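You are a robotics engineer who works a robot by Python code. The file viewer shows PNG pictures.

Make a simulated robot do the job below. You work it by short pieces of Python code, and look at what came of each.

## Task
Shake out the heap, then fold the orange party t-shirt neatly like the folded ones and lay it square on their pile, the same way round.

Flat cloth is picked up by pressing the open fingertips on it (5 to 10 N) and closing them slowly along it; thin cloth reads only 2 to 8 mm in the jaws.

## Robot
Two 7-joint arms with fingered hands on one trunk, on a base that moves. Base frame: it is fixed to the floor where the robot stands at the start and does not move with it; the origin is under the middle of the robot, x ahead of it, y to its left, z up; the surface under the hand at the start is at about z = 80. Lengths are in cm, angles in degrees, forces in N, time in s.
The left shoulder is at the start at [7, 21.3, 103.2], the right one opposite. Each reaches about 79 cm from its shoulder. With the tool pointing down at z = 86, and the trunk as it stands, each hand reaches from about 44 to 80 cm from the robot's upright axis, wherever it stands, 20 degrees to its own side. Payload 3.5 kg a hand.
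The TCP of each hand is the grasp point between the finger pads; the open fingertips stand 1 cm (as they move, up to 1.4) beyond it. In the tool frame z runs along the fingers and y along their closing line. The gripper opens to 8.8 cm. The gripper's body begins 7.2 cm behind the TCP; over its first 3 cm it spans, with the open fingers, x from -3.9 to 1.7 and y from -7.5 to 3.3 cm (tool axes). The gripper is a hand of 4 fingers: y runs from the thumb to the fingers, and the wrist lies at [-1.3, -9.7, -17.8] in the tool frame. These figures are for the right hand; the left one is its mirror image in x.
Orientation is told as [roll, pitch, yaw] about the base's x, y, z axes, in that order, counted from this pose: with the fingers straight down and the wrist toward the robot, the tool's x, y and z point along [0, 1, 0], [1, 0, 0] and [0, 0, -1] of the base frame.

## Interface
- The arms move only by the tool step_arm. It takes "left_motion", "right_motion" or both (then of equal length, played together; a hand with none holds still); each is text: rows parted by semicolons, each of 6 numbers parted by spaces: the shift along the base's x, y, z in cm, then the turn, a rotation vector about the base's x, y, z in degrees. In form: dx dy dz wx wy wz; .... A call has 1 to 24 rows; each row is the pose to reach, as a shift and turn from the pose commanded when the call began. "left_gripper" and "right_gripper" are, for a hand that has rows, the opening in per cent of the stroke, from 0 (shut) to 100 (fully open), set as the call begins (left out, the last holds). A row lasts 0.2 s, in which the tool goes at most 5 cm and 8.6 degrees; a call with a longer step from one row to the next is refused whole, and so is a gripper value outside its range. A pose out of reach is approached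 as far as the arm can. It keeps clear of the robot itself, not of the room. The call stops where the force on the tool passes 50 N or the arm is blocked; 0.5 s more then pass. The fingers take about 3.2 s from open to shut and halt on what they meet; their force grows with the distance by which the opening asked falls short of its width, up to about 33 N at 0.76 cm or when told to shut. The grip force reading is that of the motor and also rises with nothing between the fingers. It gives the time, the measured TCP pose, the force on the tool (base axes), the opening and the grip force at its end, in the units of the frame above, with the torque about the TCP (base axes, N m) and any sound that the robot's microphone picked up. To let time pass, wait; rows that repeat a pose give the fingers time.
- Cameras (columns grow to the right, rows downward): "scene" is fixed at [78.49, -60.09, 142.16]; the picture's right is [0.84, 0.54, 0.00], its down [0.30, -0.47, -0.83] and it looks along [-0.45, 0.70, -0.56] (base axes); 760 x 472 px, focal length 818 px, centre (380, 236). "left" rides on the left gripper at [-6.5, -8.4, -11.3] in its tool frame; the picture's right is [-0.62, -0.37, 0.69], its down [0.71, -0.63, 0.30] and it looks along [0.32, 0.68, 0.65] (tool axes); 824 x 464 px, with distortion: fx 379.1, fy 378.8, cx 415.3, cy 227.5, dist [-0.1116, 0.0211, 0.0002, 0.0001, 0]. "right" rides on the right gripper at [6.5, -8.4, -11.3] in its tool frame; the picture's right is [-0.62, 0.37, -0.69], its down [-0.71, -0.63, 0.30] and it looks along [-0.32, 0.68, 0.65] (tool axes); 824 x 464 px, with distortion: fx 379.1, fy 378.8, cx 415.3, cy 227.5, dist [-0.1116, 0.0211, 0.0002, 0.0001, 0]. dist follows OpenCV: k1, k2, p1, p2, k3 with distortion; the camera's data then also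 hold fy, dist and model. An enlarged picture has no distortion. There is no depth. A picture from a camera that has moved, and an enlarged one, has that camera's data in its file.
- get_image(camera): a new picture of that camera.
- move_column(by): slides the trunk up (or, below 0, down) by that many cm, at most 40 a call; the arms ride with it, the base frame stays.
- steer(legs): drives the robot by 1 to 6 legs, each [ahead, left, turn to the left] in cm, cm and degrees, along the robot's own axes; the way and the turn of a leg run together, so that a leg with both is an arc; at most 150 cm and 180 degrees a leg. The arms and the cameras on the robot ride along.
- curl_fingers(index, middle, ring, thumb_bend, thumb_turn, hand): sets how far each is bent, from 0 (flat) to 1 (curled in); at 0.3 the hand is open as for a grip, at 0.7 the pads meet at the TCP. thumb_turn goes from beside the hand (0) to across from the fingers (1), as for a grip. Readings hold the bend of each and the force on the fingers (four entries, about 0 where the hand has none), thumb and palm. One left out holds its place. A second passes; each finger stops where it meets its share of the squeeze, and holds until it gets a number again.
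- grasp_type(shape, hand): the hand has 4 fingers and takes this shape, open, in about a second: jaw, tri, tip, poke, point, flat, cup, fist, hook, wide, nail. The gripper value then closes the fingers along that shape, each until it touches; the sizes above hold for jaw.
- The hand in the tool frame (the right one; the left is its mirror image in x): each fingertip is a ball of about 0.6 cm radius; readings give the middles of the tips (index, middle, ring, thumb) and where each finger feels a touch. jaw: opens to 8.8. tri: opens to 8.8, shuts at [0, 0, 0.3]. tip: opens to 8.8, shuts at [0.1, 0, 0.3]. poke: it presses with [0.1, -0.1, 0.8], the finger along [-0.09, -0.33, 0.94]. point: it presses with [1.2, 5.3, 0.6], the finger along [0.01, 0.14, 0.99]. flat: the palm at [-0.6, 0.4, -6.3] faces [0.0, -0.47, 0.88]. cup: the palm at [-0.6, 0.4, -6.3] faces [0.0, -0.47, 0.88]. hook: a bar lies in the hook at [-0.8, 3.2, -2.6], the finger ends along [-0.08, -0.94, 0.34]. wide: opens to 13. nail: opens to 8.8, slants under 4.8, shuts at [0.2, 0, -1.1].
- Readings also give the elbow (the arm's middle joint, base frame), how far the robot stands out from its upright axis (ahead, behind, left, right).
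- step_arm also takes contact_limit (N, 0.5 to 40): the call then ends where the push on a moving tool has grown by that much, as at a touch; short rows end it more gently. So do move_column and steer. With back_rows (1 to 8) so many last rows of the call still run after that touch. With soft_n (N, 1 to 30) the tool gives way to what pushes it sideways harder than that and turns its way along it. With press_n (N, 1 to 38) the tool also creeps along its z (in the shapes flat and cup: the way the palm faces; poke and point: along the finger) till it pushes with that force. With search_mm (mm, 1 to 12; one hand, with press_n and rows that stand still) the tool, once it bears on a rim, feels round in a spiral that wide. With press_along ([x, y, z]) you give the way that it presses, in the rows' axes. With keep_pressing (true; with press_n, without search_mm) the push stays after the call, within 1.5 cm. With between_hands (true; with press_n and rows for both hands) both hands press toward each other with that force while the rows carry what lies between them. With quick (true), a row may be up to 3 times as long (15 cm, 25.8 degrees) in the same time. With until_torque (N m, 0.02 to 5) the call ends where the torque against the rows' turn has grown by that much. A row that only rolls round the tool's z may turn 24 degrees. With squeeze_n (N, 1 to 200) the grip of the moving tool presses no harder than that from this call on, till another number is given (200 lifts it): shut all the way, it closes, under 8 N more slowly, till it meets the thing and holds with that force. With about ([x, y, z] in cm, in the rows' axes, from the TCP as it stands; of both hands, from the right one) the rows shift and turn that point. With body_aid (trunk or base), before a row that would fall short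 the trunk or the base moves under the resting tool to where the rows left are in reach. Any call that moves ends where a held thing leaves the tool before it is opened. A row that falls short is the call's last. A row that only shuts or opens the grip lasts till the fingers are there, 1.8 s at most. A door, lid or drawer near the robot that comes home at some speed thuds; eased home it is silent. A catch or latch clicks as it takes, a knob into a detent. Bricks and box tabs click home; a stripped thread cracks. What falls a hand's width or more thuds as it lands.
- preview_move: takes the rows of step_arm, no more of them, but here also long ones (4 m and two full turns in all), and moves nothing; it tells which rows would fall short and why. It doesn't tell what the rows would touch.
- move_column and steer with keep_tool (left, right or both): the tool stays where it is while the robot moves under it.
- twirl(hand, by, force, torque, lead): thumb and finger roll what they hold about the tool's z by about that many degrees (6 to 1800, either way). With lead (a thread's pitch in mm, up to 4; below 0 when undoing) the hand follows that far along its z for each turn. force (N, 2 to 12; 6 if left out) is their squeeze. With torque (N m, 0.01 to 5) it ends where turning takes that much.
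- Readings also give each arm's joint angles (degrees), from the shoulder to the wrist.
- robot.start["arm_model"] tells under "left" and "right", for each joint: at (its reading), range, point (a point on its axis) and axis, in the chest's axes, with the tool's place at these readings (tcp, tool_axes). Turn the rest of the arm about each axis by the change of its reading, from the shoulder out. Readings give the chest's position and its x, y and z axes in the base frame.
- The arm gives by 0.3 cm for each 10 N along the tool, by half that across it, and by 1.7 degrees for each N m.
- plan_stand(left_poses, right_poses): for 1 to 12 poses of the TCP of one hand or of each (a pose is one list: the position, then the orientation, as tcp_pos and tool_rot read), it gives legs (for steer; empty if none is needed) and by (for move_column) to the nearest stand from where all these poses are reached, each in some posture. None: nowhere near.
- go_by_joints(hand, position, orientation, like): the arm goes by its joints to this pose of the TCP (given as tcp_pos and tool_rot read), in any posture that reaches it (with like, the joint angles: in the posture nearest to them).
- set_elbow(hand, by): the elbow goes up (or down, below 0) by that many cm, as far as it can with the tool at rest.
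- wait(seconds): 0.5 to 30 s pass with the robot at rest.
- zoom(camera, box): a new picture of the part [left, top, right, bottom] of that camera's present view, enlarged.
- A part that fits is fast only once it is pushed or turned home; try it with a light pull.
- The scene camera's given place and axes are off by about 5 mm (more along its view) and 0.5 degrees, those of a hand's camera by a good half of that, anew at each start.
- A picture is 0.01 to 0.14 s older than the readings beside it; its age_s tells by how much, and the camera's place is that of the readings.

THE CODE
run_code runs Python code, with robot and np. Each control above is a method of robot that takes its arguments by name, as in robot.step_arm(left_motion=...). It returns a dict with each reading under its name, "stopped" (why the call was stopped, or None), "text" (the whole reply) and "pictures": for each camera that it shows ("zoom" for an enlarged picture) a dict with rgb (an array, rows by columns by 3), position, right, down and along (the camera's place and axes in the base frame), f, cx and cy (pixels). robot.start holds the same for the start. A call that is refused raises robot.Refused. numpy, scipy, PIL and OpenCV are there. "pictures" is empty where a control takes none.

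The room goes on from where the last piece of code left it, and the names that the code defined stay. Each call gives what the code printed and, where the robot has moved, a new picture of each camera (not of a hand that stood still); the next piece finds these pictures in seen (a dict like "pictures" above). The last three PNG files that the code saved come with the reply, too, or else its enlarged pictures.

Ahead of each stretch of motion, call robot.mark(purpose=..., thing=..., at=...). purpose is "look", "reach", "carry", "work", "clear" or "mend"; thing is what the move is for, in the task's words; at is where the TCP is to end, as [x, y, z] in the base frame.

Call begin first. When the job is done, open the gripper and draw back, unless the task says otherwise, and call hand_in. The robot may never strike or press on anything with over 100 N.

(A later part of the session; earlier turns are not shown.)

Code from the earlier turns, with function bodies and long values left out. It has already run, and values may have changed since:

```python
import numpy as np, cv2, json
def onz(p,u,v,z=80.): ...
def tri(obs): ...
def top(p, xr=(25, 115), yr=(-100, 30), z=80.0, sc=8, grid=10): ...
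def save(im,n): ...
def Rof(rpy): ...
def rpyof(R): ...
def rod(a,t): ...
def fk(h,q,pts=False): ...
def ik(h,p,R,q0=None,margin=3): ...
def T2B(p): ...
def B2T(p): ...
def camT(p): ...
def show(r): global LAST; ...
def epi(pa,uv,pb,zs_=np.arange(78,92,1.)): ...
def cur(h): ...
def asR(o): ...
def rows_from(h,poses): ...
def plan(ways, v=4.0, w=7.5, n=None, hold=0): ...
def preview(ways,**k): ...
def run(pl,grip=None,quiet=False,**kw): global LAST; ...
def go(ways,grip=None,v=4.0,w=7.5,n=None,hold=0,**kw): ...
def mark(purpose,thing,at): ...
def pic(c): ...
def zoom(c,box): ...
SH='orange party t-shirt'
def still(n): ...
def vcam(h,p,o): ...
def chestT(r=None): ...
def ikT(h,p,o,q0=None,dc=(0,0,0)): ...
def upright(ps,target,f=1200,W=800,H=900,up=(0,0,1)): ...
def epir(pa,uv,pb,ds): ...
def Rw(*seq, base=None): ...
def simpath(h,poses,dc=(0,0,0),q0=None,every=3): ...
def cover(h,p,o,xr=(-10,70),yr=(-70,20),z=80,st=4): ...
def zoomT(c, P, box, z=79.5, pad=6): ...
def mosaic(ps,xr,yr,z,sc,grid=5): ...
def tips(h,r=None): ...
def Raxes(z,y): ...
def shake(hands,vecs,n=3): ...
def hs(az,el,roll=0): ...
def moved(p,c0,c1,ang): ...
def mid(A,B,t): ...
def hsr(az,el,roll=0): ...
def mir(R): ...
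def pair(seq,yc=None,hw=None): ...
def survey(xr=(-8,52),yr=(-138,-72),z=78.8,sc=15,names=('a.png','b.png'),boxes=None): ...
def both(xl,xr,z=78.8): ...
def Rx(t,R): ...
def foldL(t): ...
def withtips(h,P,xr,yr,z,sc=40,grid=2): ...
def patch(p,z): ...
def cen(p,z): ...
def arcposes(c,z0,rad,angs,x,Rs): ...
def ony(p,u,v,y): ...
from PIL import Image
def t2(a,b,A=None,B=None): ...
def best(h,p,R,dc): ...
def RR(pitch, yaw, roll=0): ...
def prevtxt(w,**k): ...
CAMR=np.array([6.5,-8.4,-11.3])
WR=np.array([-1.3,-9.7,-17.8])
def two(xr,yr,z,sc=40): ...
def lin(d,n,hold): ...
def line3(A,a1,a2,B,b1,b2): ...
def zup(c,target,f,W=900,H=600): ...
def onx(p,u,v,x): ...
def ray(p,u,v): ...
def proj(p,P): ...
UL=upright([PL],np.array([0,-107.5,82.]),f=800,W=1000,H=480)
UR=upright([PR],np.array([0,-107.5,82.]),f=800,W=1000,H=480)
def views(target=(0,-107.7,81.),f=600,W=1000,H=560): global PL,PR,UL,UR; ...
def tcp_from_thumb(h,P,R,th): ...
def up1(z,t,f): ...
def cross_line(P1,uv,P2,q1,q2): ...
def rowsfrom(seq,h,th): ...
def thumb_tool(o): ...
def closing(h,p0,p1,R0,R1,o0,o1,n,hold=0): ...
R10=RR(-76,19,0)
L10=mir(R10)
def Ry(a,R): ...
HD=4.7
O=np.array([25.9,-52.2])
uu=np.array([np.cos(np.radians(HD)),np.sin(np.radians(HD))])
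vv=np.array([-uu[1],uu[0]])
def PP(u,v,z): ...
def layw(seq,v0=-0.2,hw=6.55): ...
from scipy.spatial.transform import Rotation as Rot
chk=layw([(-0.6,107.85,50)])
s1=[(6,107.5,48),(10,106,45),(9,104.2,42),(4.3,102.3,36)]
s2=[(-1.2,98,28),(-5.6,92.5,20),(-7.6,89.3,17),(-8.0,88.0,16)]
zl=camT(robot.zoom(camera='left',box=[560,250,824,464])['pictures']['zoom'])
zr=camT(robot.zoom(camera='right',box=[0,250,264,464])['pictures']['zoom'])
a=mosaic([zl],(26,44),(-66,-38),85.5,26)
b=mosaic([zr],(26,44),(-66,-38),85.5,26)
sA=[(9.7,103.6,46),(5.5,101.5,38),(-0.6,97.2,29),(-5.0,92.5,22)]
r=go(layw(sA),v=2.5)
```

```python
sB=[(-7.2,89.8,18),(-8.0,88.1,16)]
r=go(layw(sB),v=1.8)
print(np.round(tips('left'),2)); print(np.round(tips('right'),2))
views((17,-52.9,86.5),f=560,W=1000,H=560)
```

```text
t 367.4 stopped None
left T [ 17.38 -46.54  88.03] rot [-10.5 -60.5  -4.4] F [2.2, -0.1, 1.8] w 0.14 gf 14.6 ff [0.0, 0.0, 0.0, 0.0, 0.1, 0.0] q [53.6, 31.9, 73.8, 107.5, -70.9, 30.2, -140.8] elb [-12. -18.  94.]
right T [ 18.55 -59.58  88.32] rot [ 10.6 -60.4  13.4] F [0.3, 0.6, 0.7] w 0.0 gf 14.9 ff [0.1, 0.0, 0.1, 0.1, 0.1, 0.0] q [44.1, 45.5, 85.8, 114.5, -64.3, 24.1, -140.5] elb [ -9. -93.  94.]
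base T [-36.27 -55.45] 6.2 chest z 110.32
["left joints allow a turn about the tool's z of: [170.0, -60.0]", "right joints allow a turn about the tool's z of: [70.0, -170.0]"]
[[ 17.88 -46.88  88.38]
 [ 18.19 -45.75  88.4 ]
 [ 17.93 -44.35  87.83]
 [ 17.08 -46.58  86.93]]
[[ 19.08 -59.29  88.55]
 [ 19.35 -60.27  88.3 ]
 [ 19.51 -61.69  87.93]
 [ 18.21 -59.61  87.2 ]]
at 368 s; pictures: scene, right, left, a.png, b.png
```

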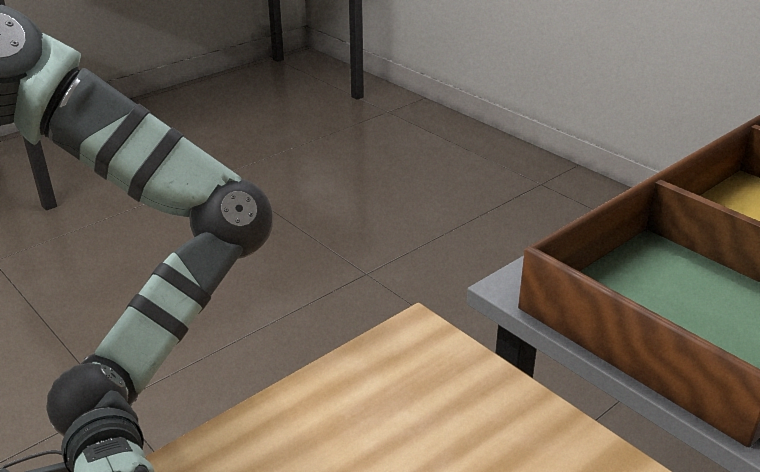

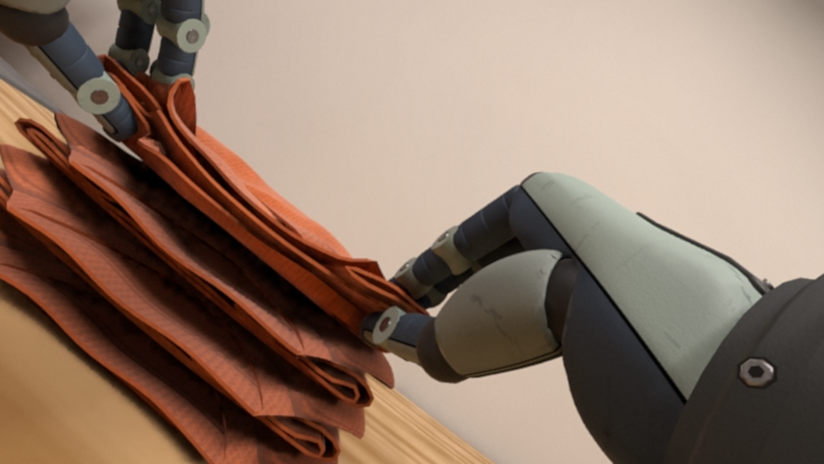

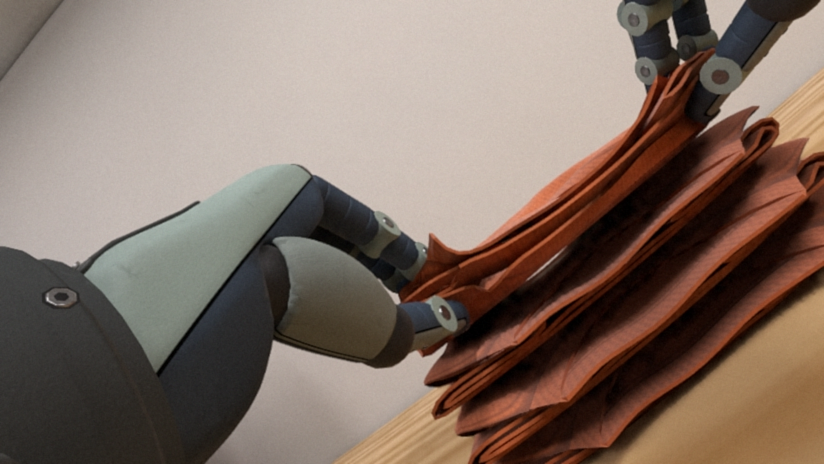

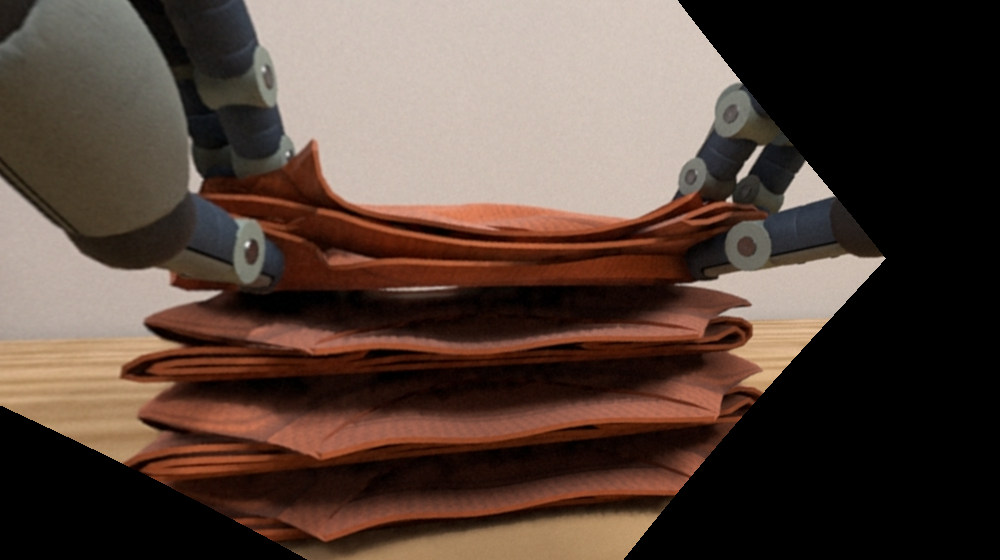

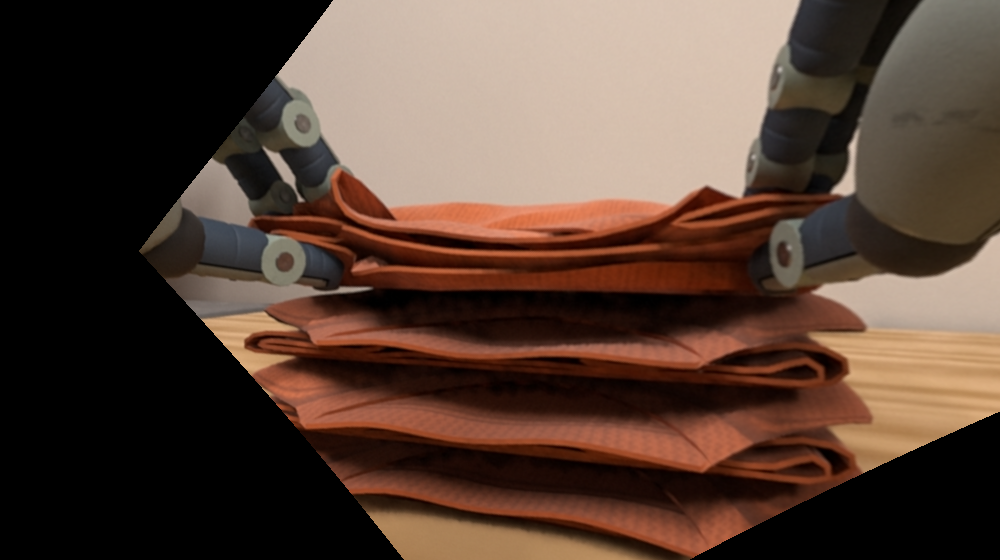

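```python
def toP(X): d=np.array(X[:2])-O; return np.round([d@uu,d@vv,X[2]],2)
for n,a,b in [('my L collar',(315,142),(341,170)),('my R collar',(698,194),(708,187)),('pile L collar',(312,353),(313,345)),('pile R collar',(701,337),(703,368)),('pile L hem',(120,377),(244,343)),('pile R hem',(752,328),(848,366)),('pile L sh',(144,322),(266,308)),('pile R sh',(751,303),(866,329))]:
    X,res=tri([(UL,*a),(UR,*b)]); print(n,toP(X),np.round(res[0],2))
print(toP(cur('left')[0]),toP(cur('right')[0]))
```

```text
my L collar [-9.31  4.74 89.72] 0.1
my R collar [-10.36  -5.15  88.73] 0.1
pile L collar [-10.59   4.8   84.86] 0.11
pile R collar [-10.63  -5.1   84.87] 0.11
pile L hem [-8.49  9.1  84.28] 0.01
pile R hem [-9.   -8.19 84.82] 0.13
pile L sh [-7.79  8.79 85.44] 0.06
pile R sh [-8.35 -8.69 85.58] 0.11
[-8.03  6.34 88.03] [-7.93 -6.75 88.32]
at 368 s; pictures: none, as the robot has not moved
```

```python
mark('clear',SH,PP(-12.5,-8,89))
pl_,Rl=cur('left'); pr_,Rr=cur('right')
dl=-Rl@(np.array([0,-2.0,0.4])-np.array([0,-1.1,0.3])); dr=-Rr@(np.array([0,-2.0,0.4])-np.array([0,-1.1,0.3]))
r=go({'left':[(pl_+dl+np.array([0,0,0.2]),None)],'right':[(pr_+dr+np.array([0,0,0.2]),None)]},grip={'left':34,'right':34},n=4,hold=2,quiet=True)
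print(np.round(tips('left')[3],2),np.round(tips('right')[3],2))
pl_,Rl=cur('left'); pr_,Rr=cur('right')
U3v=np.array([*uu,0]); V3v=np.array([*vv,0]); Z3=np.array([0,0,1.])
w={'left':[(pl_-2.5*U3v+0.8*V3v,Rl),(pl_-5.2*U3v+1.8*V3v+0.4*Z3,Rl)],'right':[(pr_-2.5*U3v-0.8*V3v,Rr),(pr_-5.2*U3v-1.8*V3v+0.4*Z3,Rr)]}
r=go(w,v=1.3)
views((17,-52.9,86.5),f=700,W=1000,H=560)
```

```text
["left joints allow a turn about the tool's z of: [170.0, -60.0]", "right joints allow a turn about the tool's z of: [70.0, -170.0]"]
[ 16.89 -46.48  87.03] [ 18.1  -59.61  87.18]
t 371.3 stopped None
left T [ 12.41 -45.17  89.42] rot [-10.5 -60.3  -4.4] F [2.1, -0.2, 1.2] w 3.15 gf 0.1 ff [0.1, 0.0, 0.0, 0.0, 0.0, 0.1] q [44.5, 37.7, 79.6, 121.2, -73.0, 26.2, -153.9] elb [-16. -16.  92.]
right T [ 13.83 -61.69  89.73] rot [ 10.7 -60.3  13.8] F [0.0, 0.2, -0.4] w 3.04 gf 0.0 ff [0.0, 0.0, 0.0, 0.0, 0.0, 0.0] q [39.5, 51.6, 84.7, 126.8, -69.3, 21.6, -148.9] elb [-12. -95.  94.]
base T [-36.27 -55.45] 6.2 chest z 110.31
["left joints allow a turn about the tool's z of: [170.0, -60.0]", "right joints allow a turn about the tool's z of: [70.0, -90.0]"]
at 371 s; pictures: scene, right, left, a.png, b.png
```

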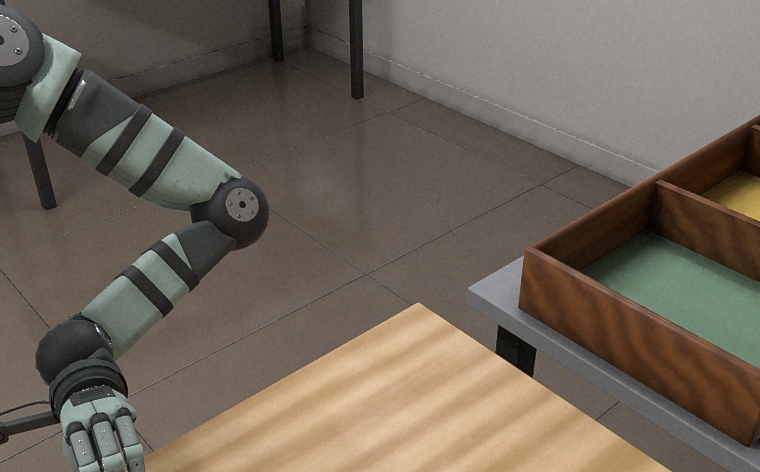

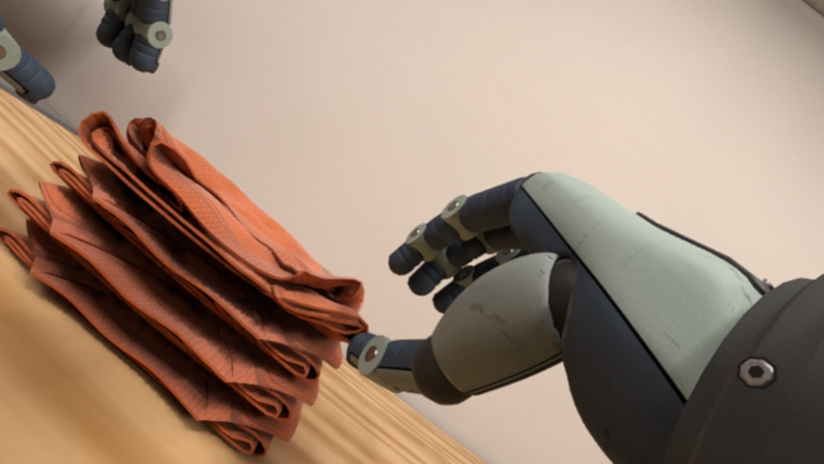

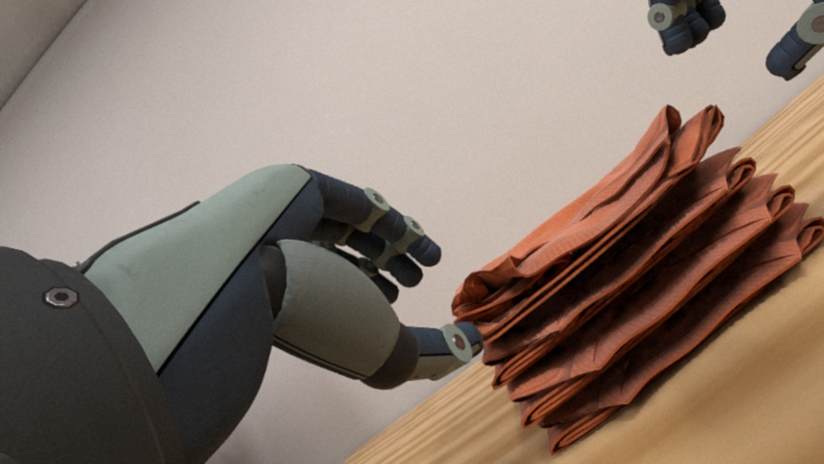

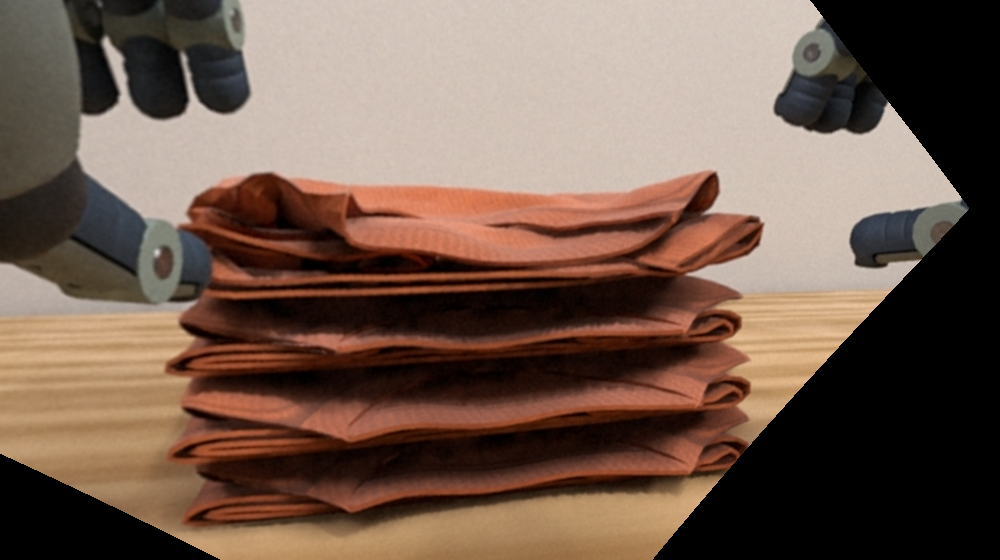

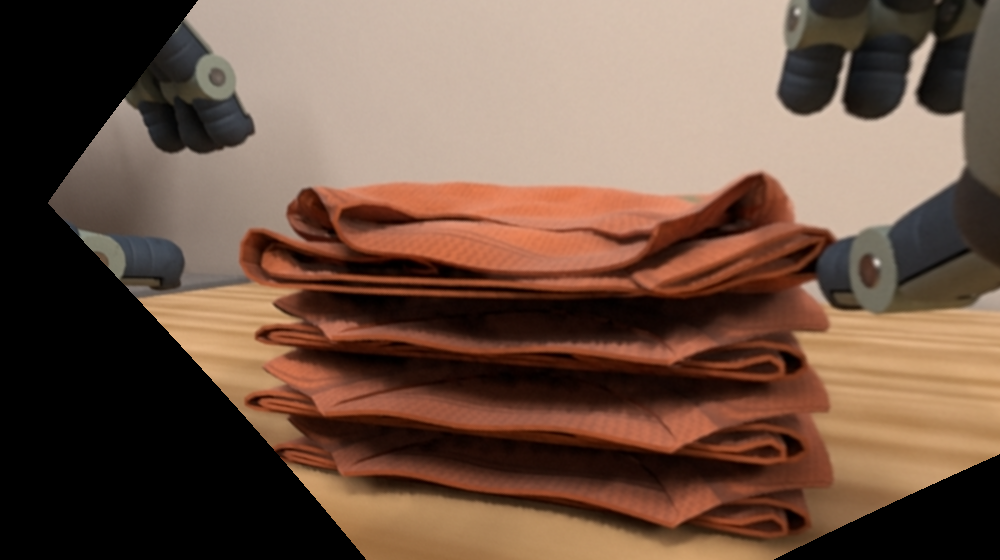

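```python
mark('clear',SH,(19,-70,108))
w={'left':[((12.5,-41.5,97),Rw(('z',5),base=mir(RR(-42,26,0)))),((16.5,-35.5,108),Rw(('z',5),base=mir(RR(-6,45,0))))],
   'right':[((14.5,-65,97),Rw(('z',5),base=RR(-42,26,0))),((19,-70,108),Rw(('z',5),base=RR(-6,45,0)))]}
t=prevtxt(w); print(t)
assert 'every row' in t
r=go(w,v=4,grip={'left':70,'right':70})
survey(xr=(8,42),yr=(-67,-38),z=88,sc=26)
```

```text
11 rows: every row is in reach
t 373.9 stopped None
left T [ 16.49 -35.49 108.01] rot [  0.1  -6.2 -40. ] F [0.1, -0.3, 0.3] w 6.02 gf 0.1 ff [0.1, 0.1, 0.0, 0.0, 0.0, 0.0] q [126.2, 44.2, 78.0, 94.4, 56.1, -19.8, -72.9] elb [-15. -13. 123.]
right T [ 19.05 -70.05 108.04] rot [ 0. -6. 50.] F [-0.1, 0.5, 0.0] w 6.09 gf 0.0 ff [0.1, 0.0, 0.0, 0.0, 0.0, 0.0] q [114.3, 53.9, 99.2, 93.4, 73.6, -15.9, -84.1] elb [ -7. -96. 119.]
base T [-36.27 -55.45] 6.2 chest z 110.34
["left joints allow a turn about the tool's z of: [110.0, -120.0]", "right joints allow a turn about the tool's z of: [140.0, -50.0]"]
at 374 s; pictures: scene, right, left, a.png, b.png
```

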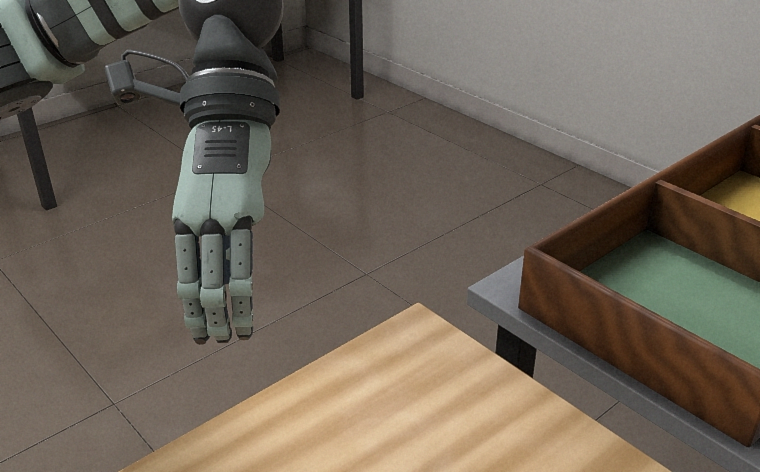

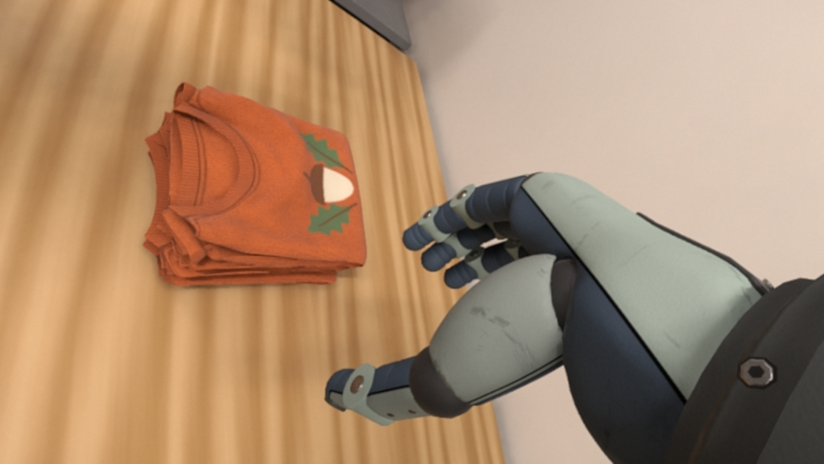

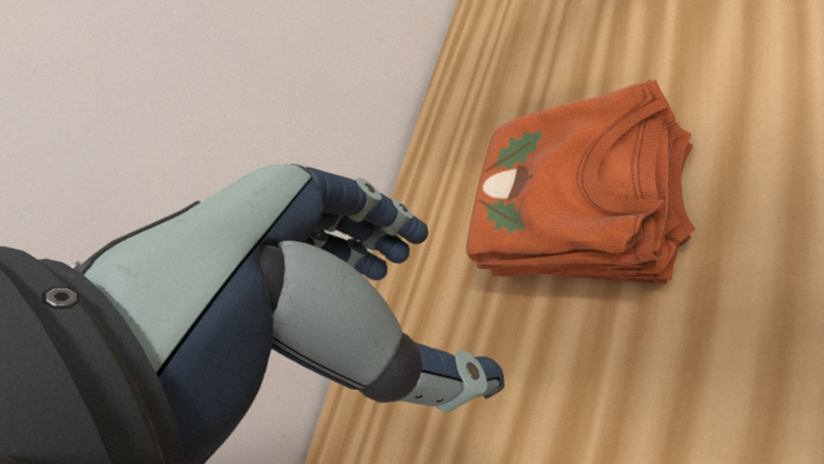

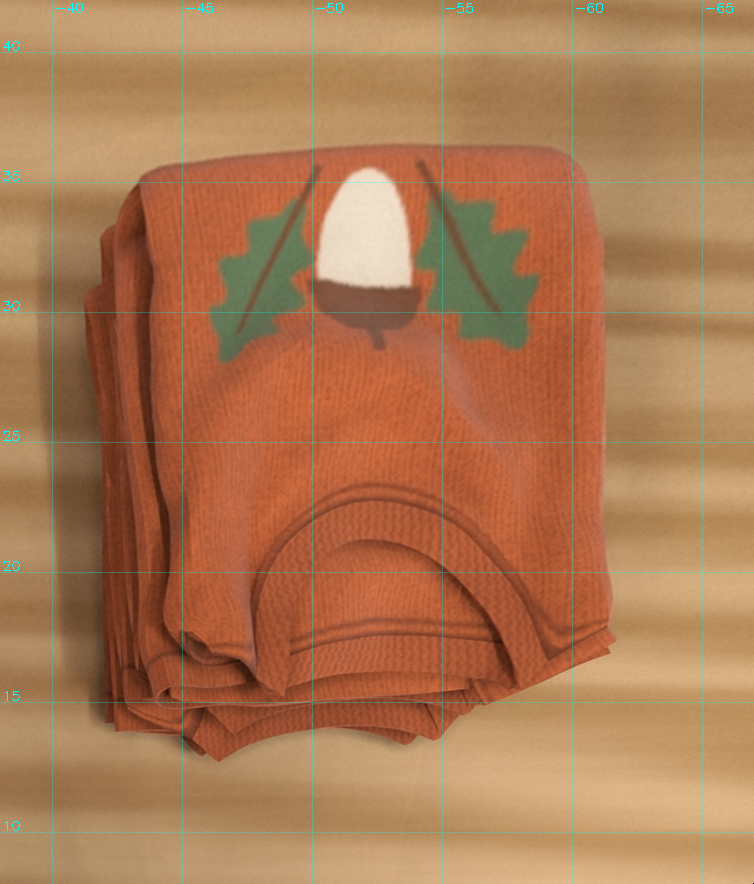

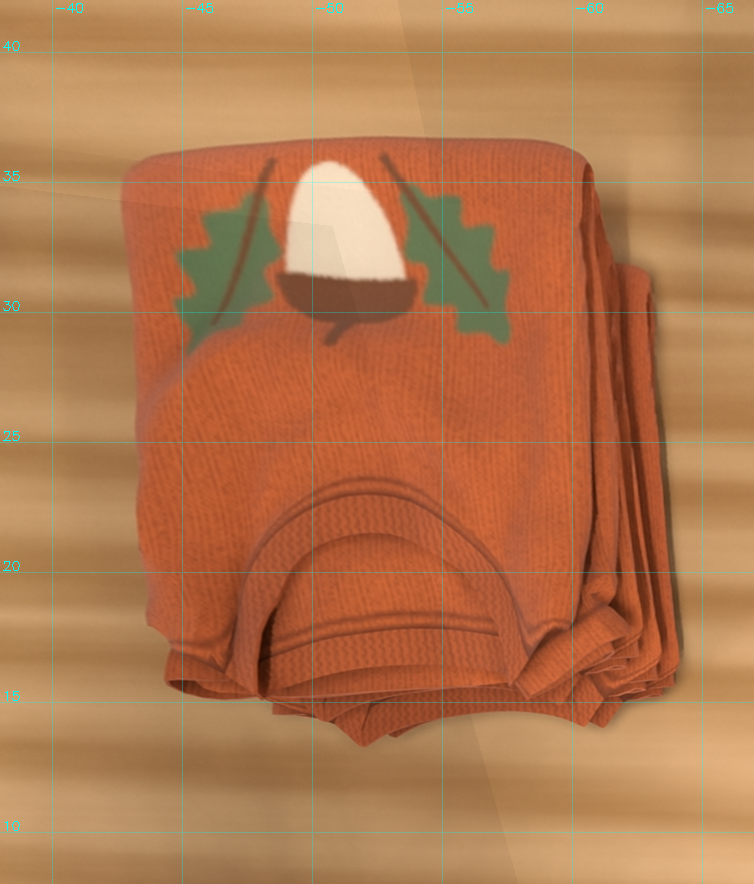

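```python
zl=camT(robot.zoom(camera='left',box=[450,70,710,295])['pictures']['zoom']); zr=camT(robot.zoom(camera='right',box=[125,70,385,300])['pictures']['zoom'])
Image.fromarray(zl['rgb']).save('a.png'); Image.fromarray(zr['rgb']).save('b.png')
def at(p,x,y,z=88): u,v=proj(p,np.array([x,y,z])); return (p,float(u),float(v))
def m2(px,py): return (42-py/26, -38-px/26)
feats={'stem tip':((379,347),(329,343)),'cap L':((314,281),(279,273)),'cap R':((421,289),(416,281)),'leaf stem L':((319,167),(273,159)),'leaf stem R':((419,161),(383,155)),'vein L':((240,331),(214,324)),'vein R':((499,313),(487,304)),
       'leaf tip L':((222,362),(190,355)),'leaf tip R':((525,347),(508,343)),'collar L':((283,695),(262,696)),'collar R':((520,687),(519,695)),'neck':((372,485),(368,479))}
for n,(a,b) in feats.items():
    X,res=tri([at(zl,*m2(*a)),at(zr,*m2(*b))]); print(n,toP(X),np.round(res[0],2))
for u in (0,2,4): print('silhouette',u,[np.round(onx(UL,*q,25.9+u)[1:],1).tolist() for q in [(300,177),(420,186),(570,192)]],[np.round(onx(UR,*q,25.9+u)[1:],1).tolist() for q in [(420,182),(540,185),(660,195)]])
for n,a,b in [('L sh top',(268,172),(308,187)),('R sh top',(714,171),(762,172)),('hem L bottom',(211,296),(250,281)),('pile top L',(183,318),(274,303))]:
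    X,res=tri([(UL,*a),(UR,*b)]); print(n,toP(X),np.round(res[0],2))
```

```text
stem tip [ 1.82  0.29 89.42] 0.12
cap L [ 4.84  2.2  88.99] 0.15
cap R [ 4.85 -2.35 88.14] 0.12
leaf stem L [ 8.77  1.85 89.29] 0.15
leaf stem R [ 8.89 -2.02 89.04] 0.12
vein L [ 3.38  4.99 88.72] 0.13
vein R [ 3.55 -5.09 88.36] 0.15
leaf tip L [ 2.16  5.84 88.89] 0.14
leaf tip R [ 1.99 -5.81 88.51] 0.08
collar L [-10.5    4.49  88.62] 0.01
collar R [-10.93  -4.87  88.04] 0.14
neck [-2.49  0.14 88.1 ] 0.11
silhouette 0 [[-46.9, 89.9], [-51.6, 89.6], [-58.0, 89.4]] [[-45.1, 89.7], [-50.8, 89.5], [-55.8, 89.1]]
silhouette 2 [[-46.8, 90.0], [-51.8, 89.7], [-58.7, 89.5]] [[-43.9, 89.8], [-50.1, 89.6], [-55.4, 89.1]]
silhouette 4 [[-46.7, 90.2], [-52.1, 89.8], [-59.4, 89.6]] [[-42.8, 89.9], [-49.3, 89.7], [-55.0, 89.2]]
L sh top [-9.14  6.35 89.36] 0.11
R sh top [-9.04 -7.02 89.64] 0.14
hem L bottom [-10.33   7.71  86.39] 0.04
pile top L [-7.98  8.63 85.47] 0.15
at 374 s; pictures: a.png, b.png
```

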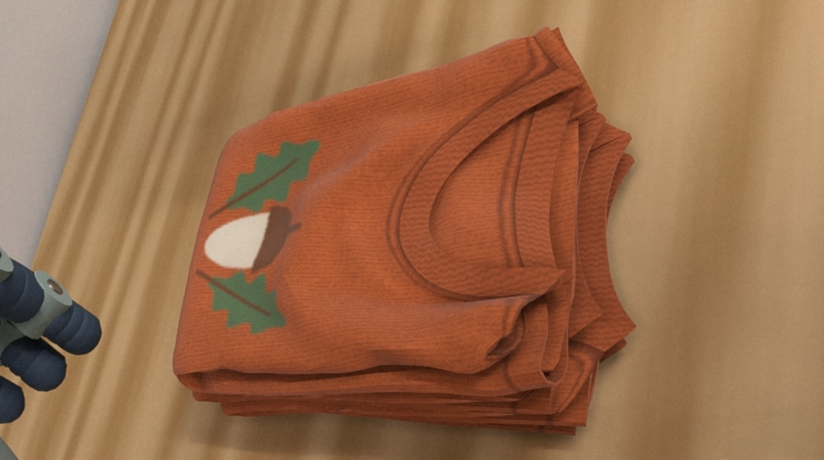

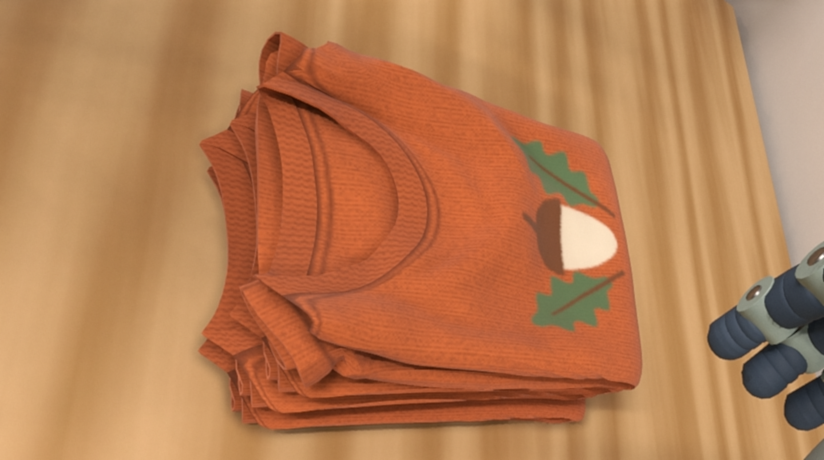

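```python
mark('reach',SH,PP(0,-4,91))
r=robot.grasp_type(shape='flat',hand='left'); r=robot.grasp_type(shape='flat',hand='right'); show(r)
print(r['left_fingertips'],r['right_fingertips'])
nrm=np.array([0,-0.47,0.88]); fw=np.array([0,0.88,0.47]); palm=np.array([-0.6,0.4,-6.3])
for t in r['right_fingertips']+[CAMR.tolist(),WR.tolist()]:
    d=np.array(t)-palm; print(np.round([d[0],d@fw,d@nrm],2))
```

```text
t 375.7 stopped None
left T [ 16.53 -35.5  107.96] rot [  0.1  -6.3 -40. ] F [0.1, -0.4, 0.3] w 8.05 gf 0.1 ff [0.1, 0.0, 0.0, 0.1, 0.0, 0.1] q [126.1, 44.2, 78.0, 94.5, 56.0, -19.6, -72.8] elb [-15. -13. 123.]
right T [ 19.09 -70.03 108.  ] rot [-0.  -6.  49.9] F [0.1, 0.5, -0.1] w 8.05 gf 0.1 ff [0.0, 0.0, 0.0, 0.1, 0.1, 0.0] q [114.2, 54.0, 99.2, 93.5, 73.5, -15.7, -84.0] elb [ -7. -96. 119.]
base T [-36.27 -55.45] 6.2 chest z 110.34
[[-1.03, 8.0, -2.16], [0.91, 8.91, -1.58], [2.76, 8.24, -2.0], [-3.41, 4.66, -3.96]] [[0.91, 7.57, -1.57], [-0.89, 8.7, -1.34], [-2.64, 7.5, -1.34], [3.97, 4.32, -3.7]]
[1.51 8.53 0.79]
[-0.29  9.64  0.46]
[-2.04  8.58  1.03]
[4.57 4.67 0.45]
[  7.1  -10.09  -0.26]
[ -0.7  -14.29  -5.37]
at 376 s; pictures: scene, right, left
```

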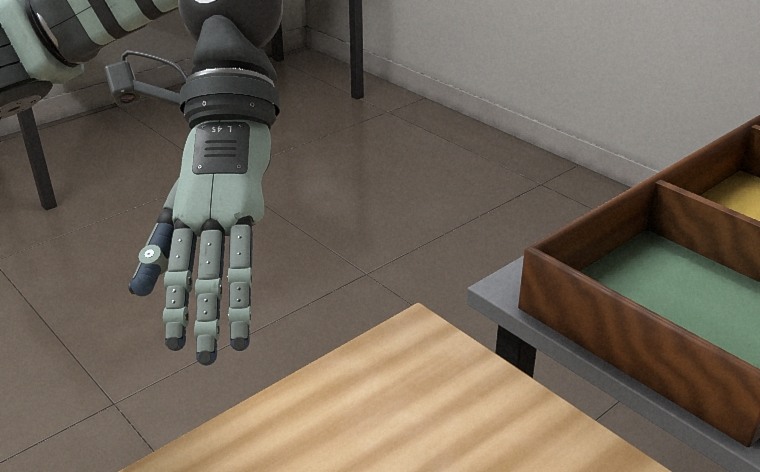

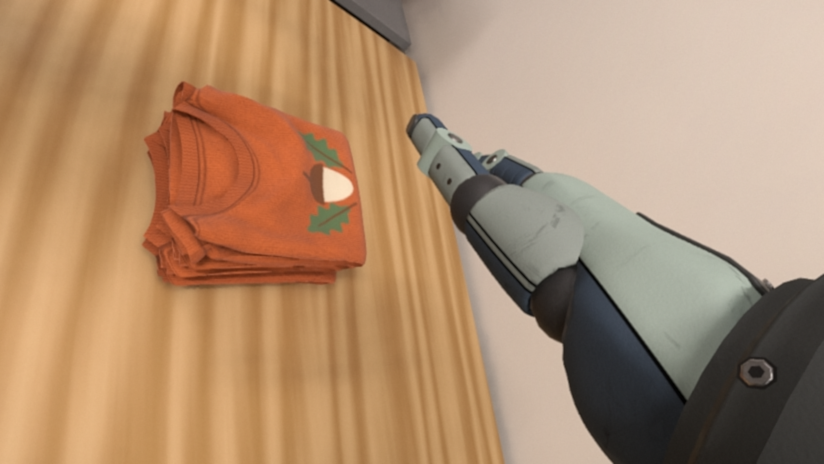

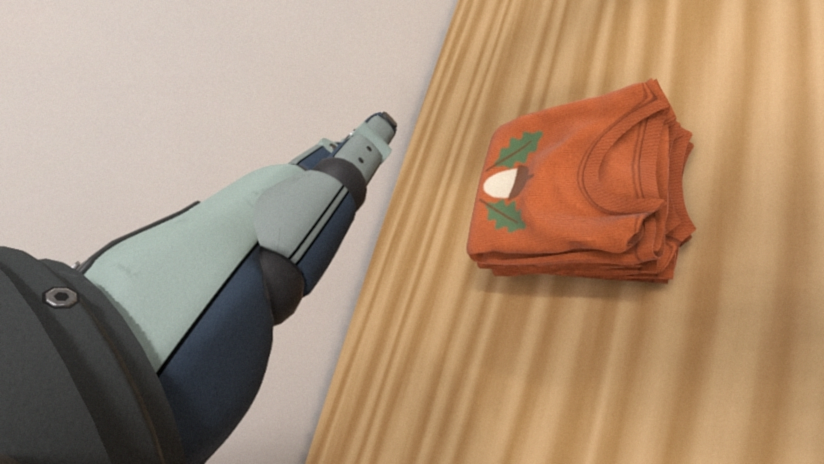

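```python
palmR=np.array([-0.6,0.4,-6.3]); palmL=palmR*np.array([-1,1,1])
def patw(seq):
    out={'left':[],'right':[]}
    for u,v,z,pitch,yaw in seq:
        Rr_=Rw(('z',HD),base=RR(pitch,yaw,0)); Rl_=Rw(('z',HD),base=mir(RR(pitch,yaw,0)))
        out['right'].append((PP(u,-v,z+0.15)-Rr_@palmR,Rr_)); out['left'].append((PP(u,v,z-0.15)-Rl_@palmL,Rl_))
    return out
w=patw([(-7,10.5,102,-22,30),(-6.5,7.4,94,-33,20),(-6.5,7.3,90.6,-33,20)])
t=prevtxt(w); print(t)
assert 'every row' in t
mark('work',SH,patw([(-6.5,7.3,88.4,-33,20)])['right'][0][0])
r=go(w,v=3.5,quiet=True)
r=go(patw([(-6.5,7.3,89.0,-33,20)]),n=3,quiet=True,contact_limit=6)
print(r['stopped'],r['left_ft_force'],r['right_ft_force'])
r=robot.step_arm(left_motion=still(7),right_motion=still(7),press_n=8,press_along=[0,0,-1]); show(r)
print([toP(x).tolist() for x in tips('left')]); print([toP(x).tolist() for x in tips('right')])
views((22,-52.6,88),f=520,W=1000,H=560)
```

```text
9 rows: every row is in reach
["left joints allow a turn about the tool's z of: [170.0, -120.0]", "right joints allow a turn about the tool's z of: [100.0, -180.0]"]
["left joints allow a turn about the tool's z of: [170.0, -130.0]", "right joints allow a turn about the tool's z of: [110.0, -180.0]"]
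None [1.3, -0.3, 0.8] [0.0, 0.6, 0.2]
t 381.2 stopped None
left T [ 21.58 -46.91  82.28] rot [ -0.3 -32.8 -15.4] F [1.5, 0.1, 5.8] w 0.0 gf 0.1 ff [0.1, 0.0, 0.0, 0.1, 0.1, 0.0] q [85.5, 29.7, 58.7, 102.8, -13.8, 49.5, -82.9] elb [ -6. -18. 106.]
right T [ 22.5  -58.09  82.16] rot [  0.4 -33.2  24.8] F [0.1, -0.8, 7.3] w 0.0 gf 0.1 ff [0.1, 0.0, 0.0, 0.0, 0.0, 0.0] q [71.9, 45.8, 74.0, 108.3, -16.7, 44.3, -100.0] elb [ -4. -92. 102.]
base T [-36.27 -55.45] 6.2 chest z 110.03
[[1.16, 2.76, 88.42], [2.64, 4.17, 88.54], [2.58, 6.21, 88.41], [-3.38, 1.83, 88.15]]
[[1.11, -2.69, 88.39], [2.63, -4.2, 88.44], [2.41, -6.23, 88.36], [-3.32, -1.77, 88.23]]
at 382 s; pictures: scene, right, left, a.png, b.png
```

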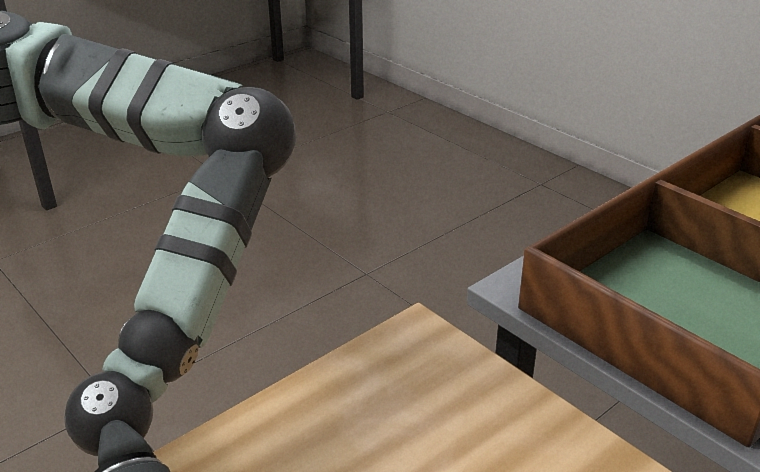

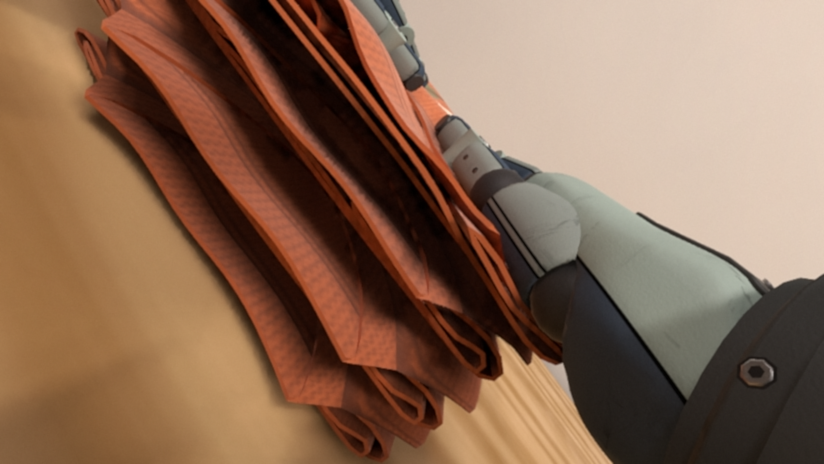

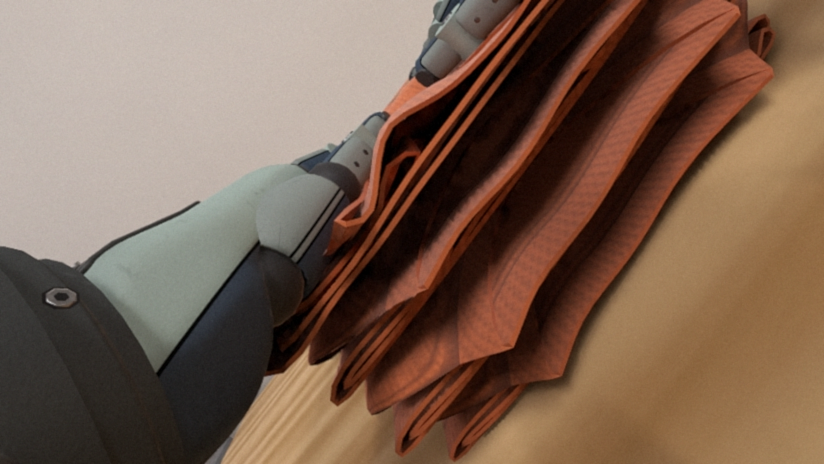

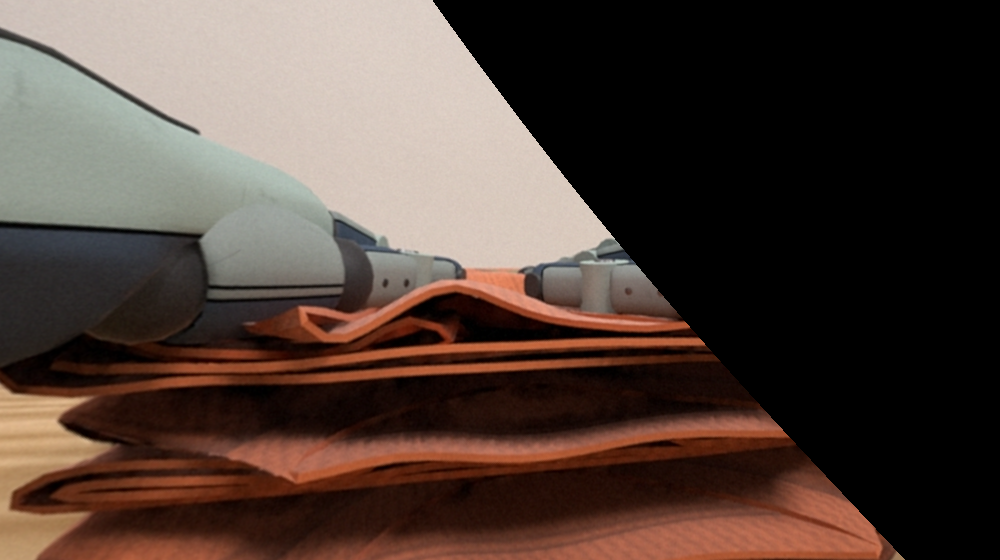

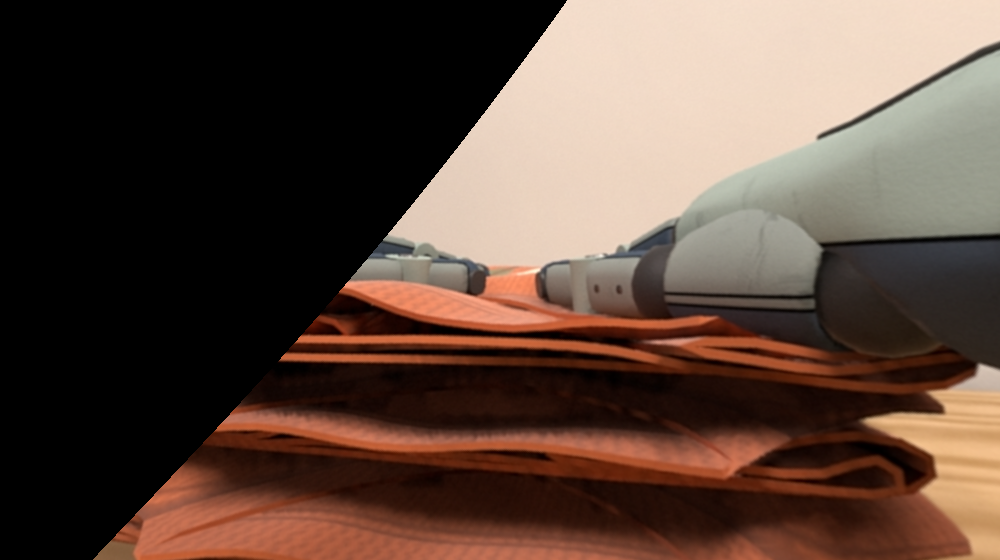

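```python
mark('clear',SH,PP(-4,-6,87))
pl_,Rl=cur('left'); pr_,Rr=cur('right')
r=go({'left':[(pl_+4.5*Z3,Rl)],'right':[(pr_+4.5*Z3,Rr)]},v=1.2)
views((20,-52.7,88),f=520,W=1000,H=560)
```

```text
t 383.4 stopped None
left T [ 21.64 -46.93  86.48] rot [ -0.1 -32.7 -15.6] F [1.1, -0.4, 0.5] w 0.0 gf 0.1 ff [0.0, 0.0, 0.0, 0.0, 0.0, 0.0] q [90.2, 32.3, 63.7, 107.8, -2.5, 50.8, -76.9] elb [ -7. -17. 109.]
right T [ 22.53 -58.21  86.34] rot [  0.2 -33.1  24.8] F [-0.3, 0.6, -0.3] w 8.05 gf 0.0 ff [0.0, 0.0, 0.0, 0.0, 0.0, 0.1] q [77.5, 48.5, 77.0, 113.5, -6.0, 47.2, -93.1] elb [ -4. -93. 105.]
base T [-36.27 -55.45] 6.2 chest z 110.0
["left joints allow a turn about the tool's z of: [170.0, -110.0]", "right joints allow a turn about the tool's z of: [100.0, -180.0]"]
at 383 s; pictures: scene, right, left, a.png, b.png
```

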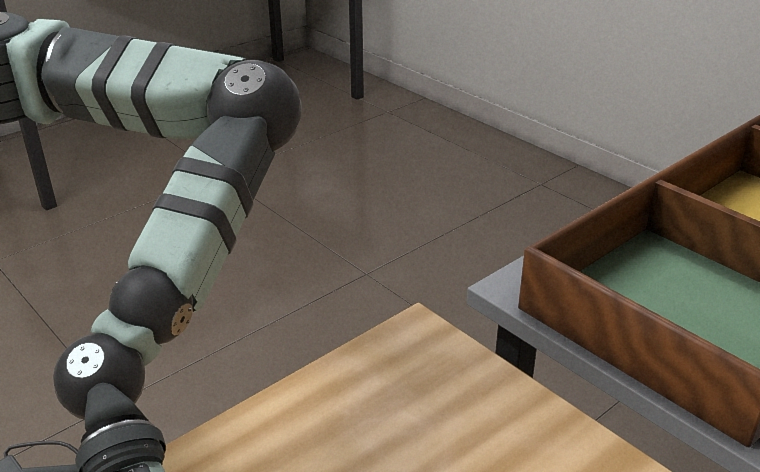

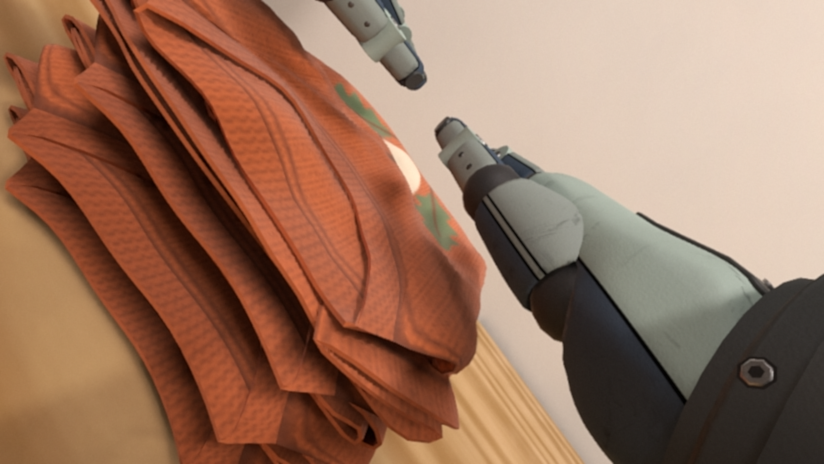

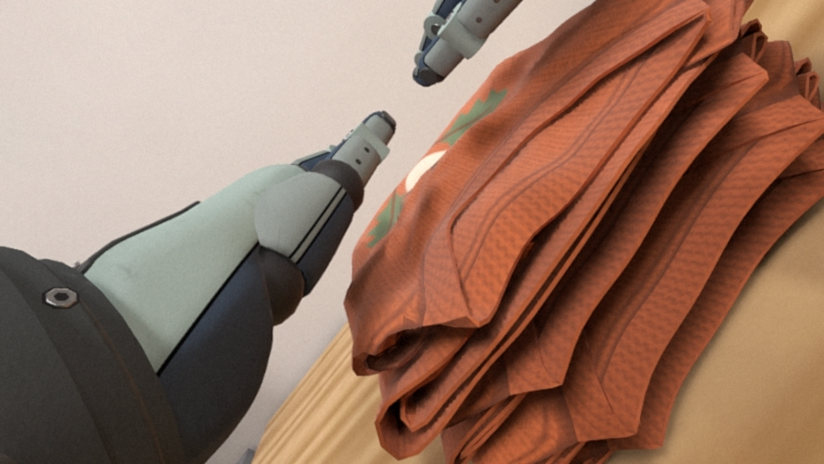

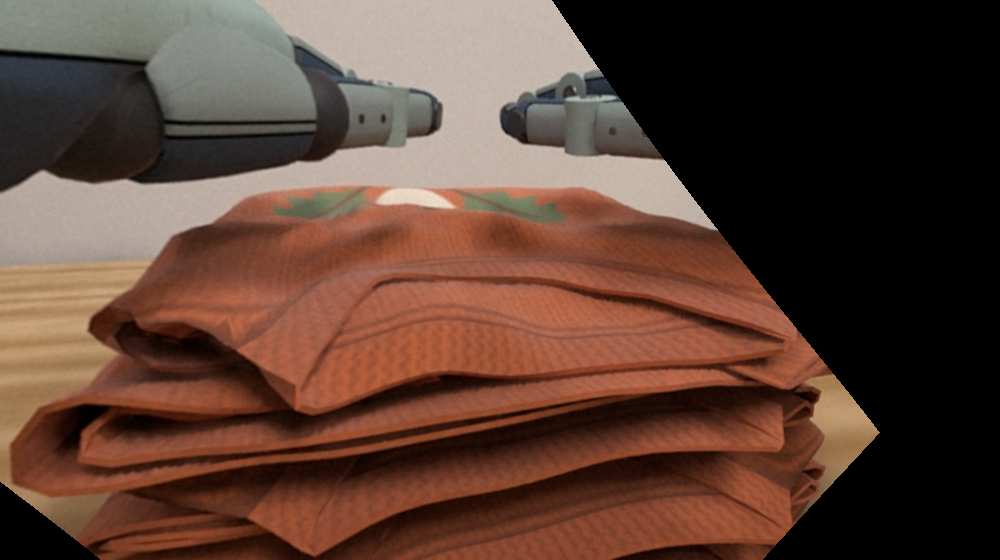

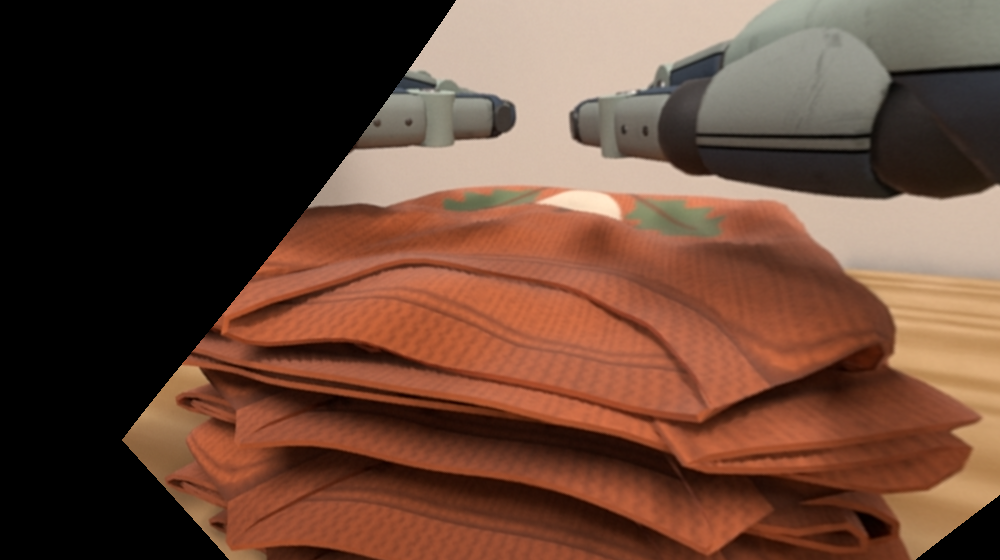

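```python
print('L sh',toP(onx(UL,125,308,16.3)),toP(onx(UL,170,237,22)),'R sh',toP(onx(UR,872,340,17.4)))
for n,a,b in [('L collar',(298,388),(226,322)),('R collar',(786,338),(706,408)),('neck',(378,281),(400,263)),('acorn top',(408,188),(585,190)),('leaf R tip',(566,218),(718,232))]:
    X,res=tri([(UL,*a),(UR,*b)]); print(n,toP(X),np.round(res[0],2))
for x in (27,28,29): print(x,[toP(onx(UL,*q,x)).tolist() for q in [(225,218),(385,207),(450,210)]])
for x in (34,35): print(x,[toP(onx(UL,*q,x)).tolist() for q in [(260,193),(370,186),(580,188)]],[toP(onx(UR,*q,x)).tolist() for q in [(450,190),(580,186),(775,203)]])
```

```text
L sh [-9.03  7.33 88.92] [-3.25  8.04 89.14] R sh [-9.13 -7.36 88.36]
L collar [-10.2   4.8  87.7] 0.01
R collar [-10.51  -4.89  87.46] 0.02
neck [-5.63  3.08 88.17] 0.01
acorn top [ 8.52  0.18 89.26] 0.02
leaf R tip [ 2.46 -5.84 88.28] 0.03
27 [[1.73, 7.57, 88.94], [1.28, 2.12, 89.17], [1.08, -0.3, 88.99]]
28 [[2.74, 7.74, 88.81], [2.27, 2.02, 89.05], [2.06, -0.52, 88.86]]
29 [[3.76, 7.92, 88.68], [3.27, 1.92, 88.93], [3.05, -0.74, 88.73]]
34 [[8.71, 7.14, 89.17], [8.3, 2.08, 89.4], [7.39, -8.96, 89.09]] [[8.77, 7.82, 89.09], [8.16, 0.39, 89.51], [7.43, -8.45, 89.0]]
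35 [[9.73, 7.25, 89.08], [9.3, 2.01, 89.32], [8.35, -9.45, 89.0]] [[9.81, 8.28, 89.0], [9.18, 0.56, 89.44], [8.42, -8.62, 88.91]]
at 383 s; pictures: none, as the robot has not moved
```

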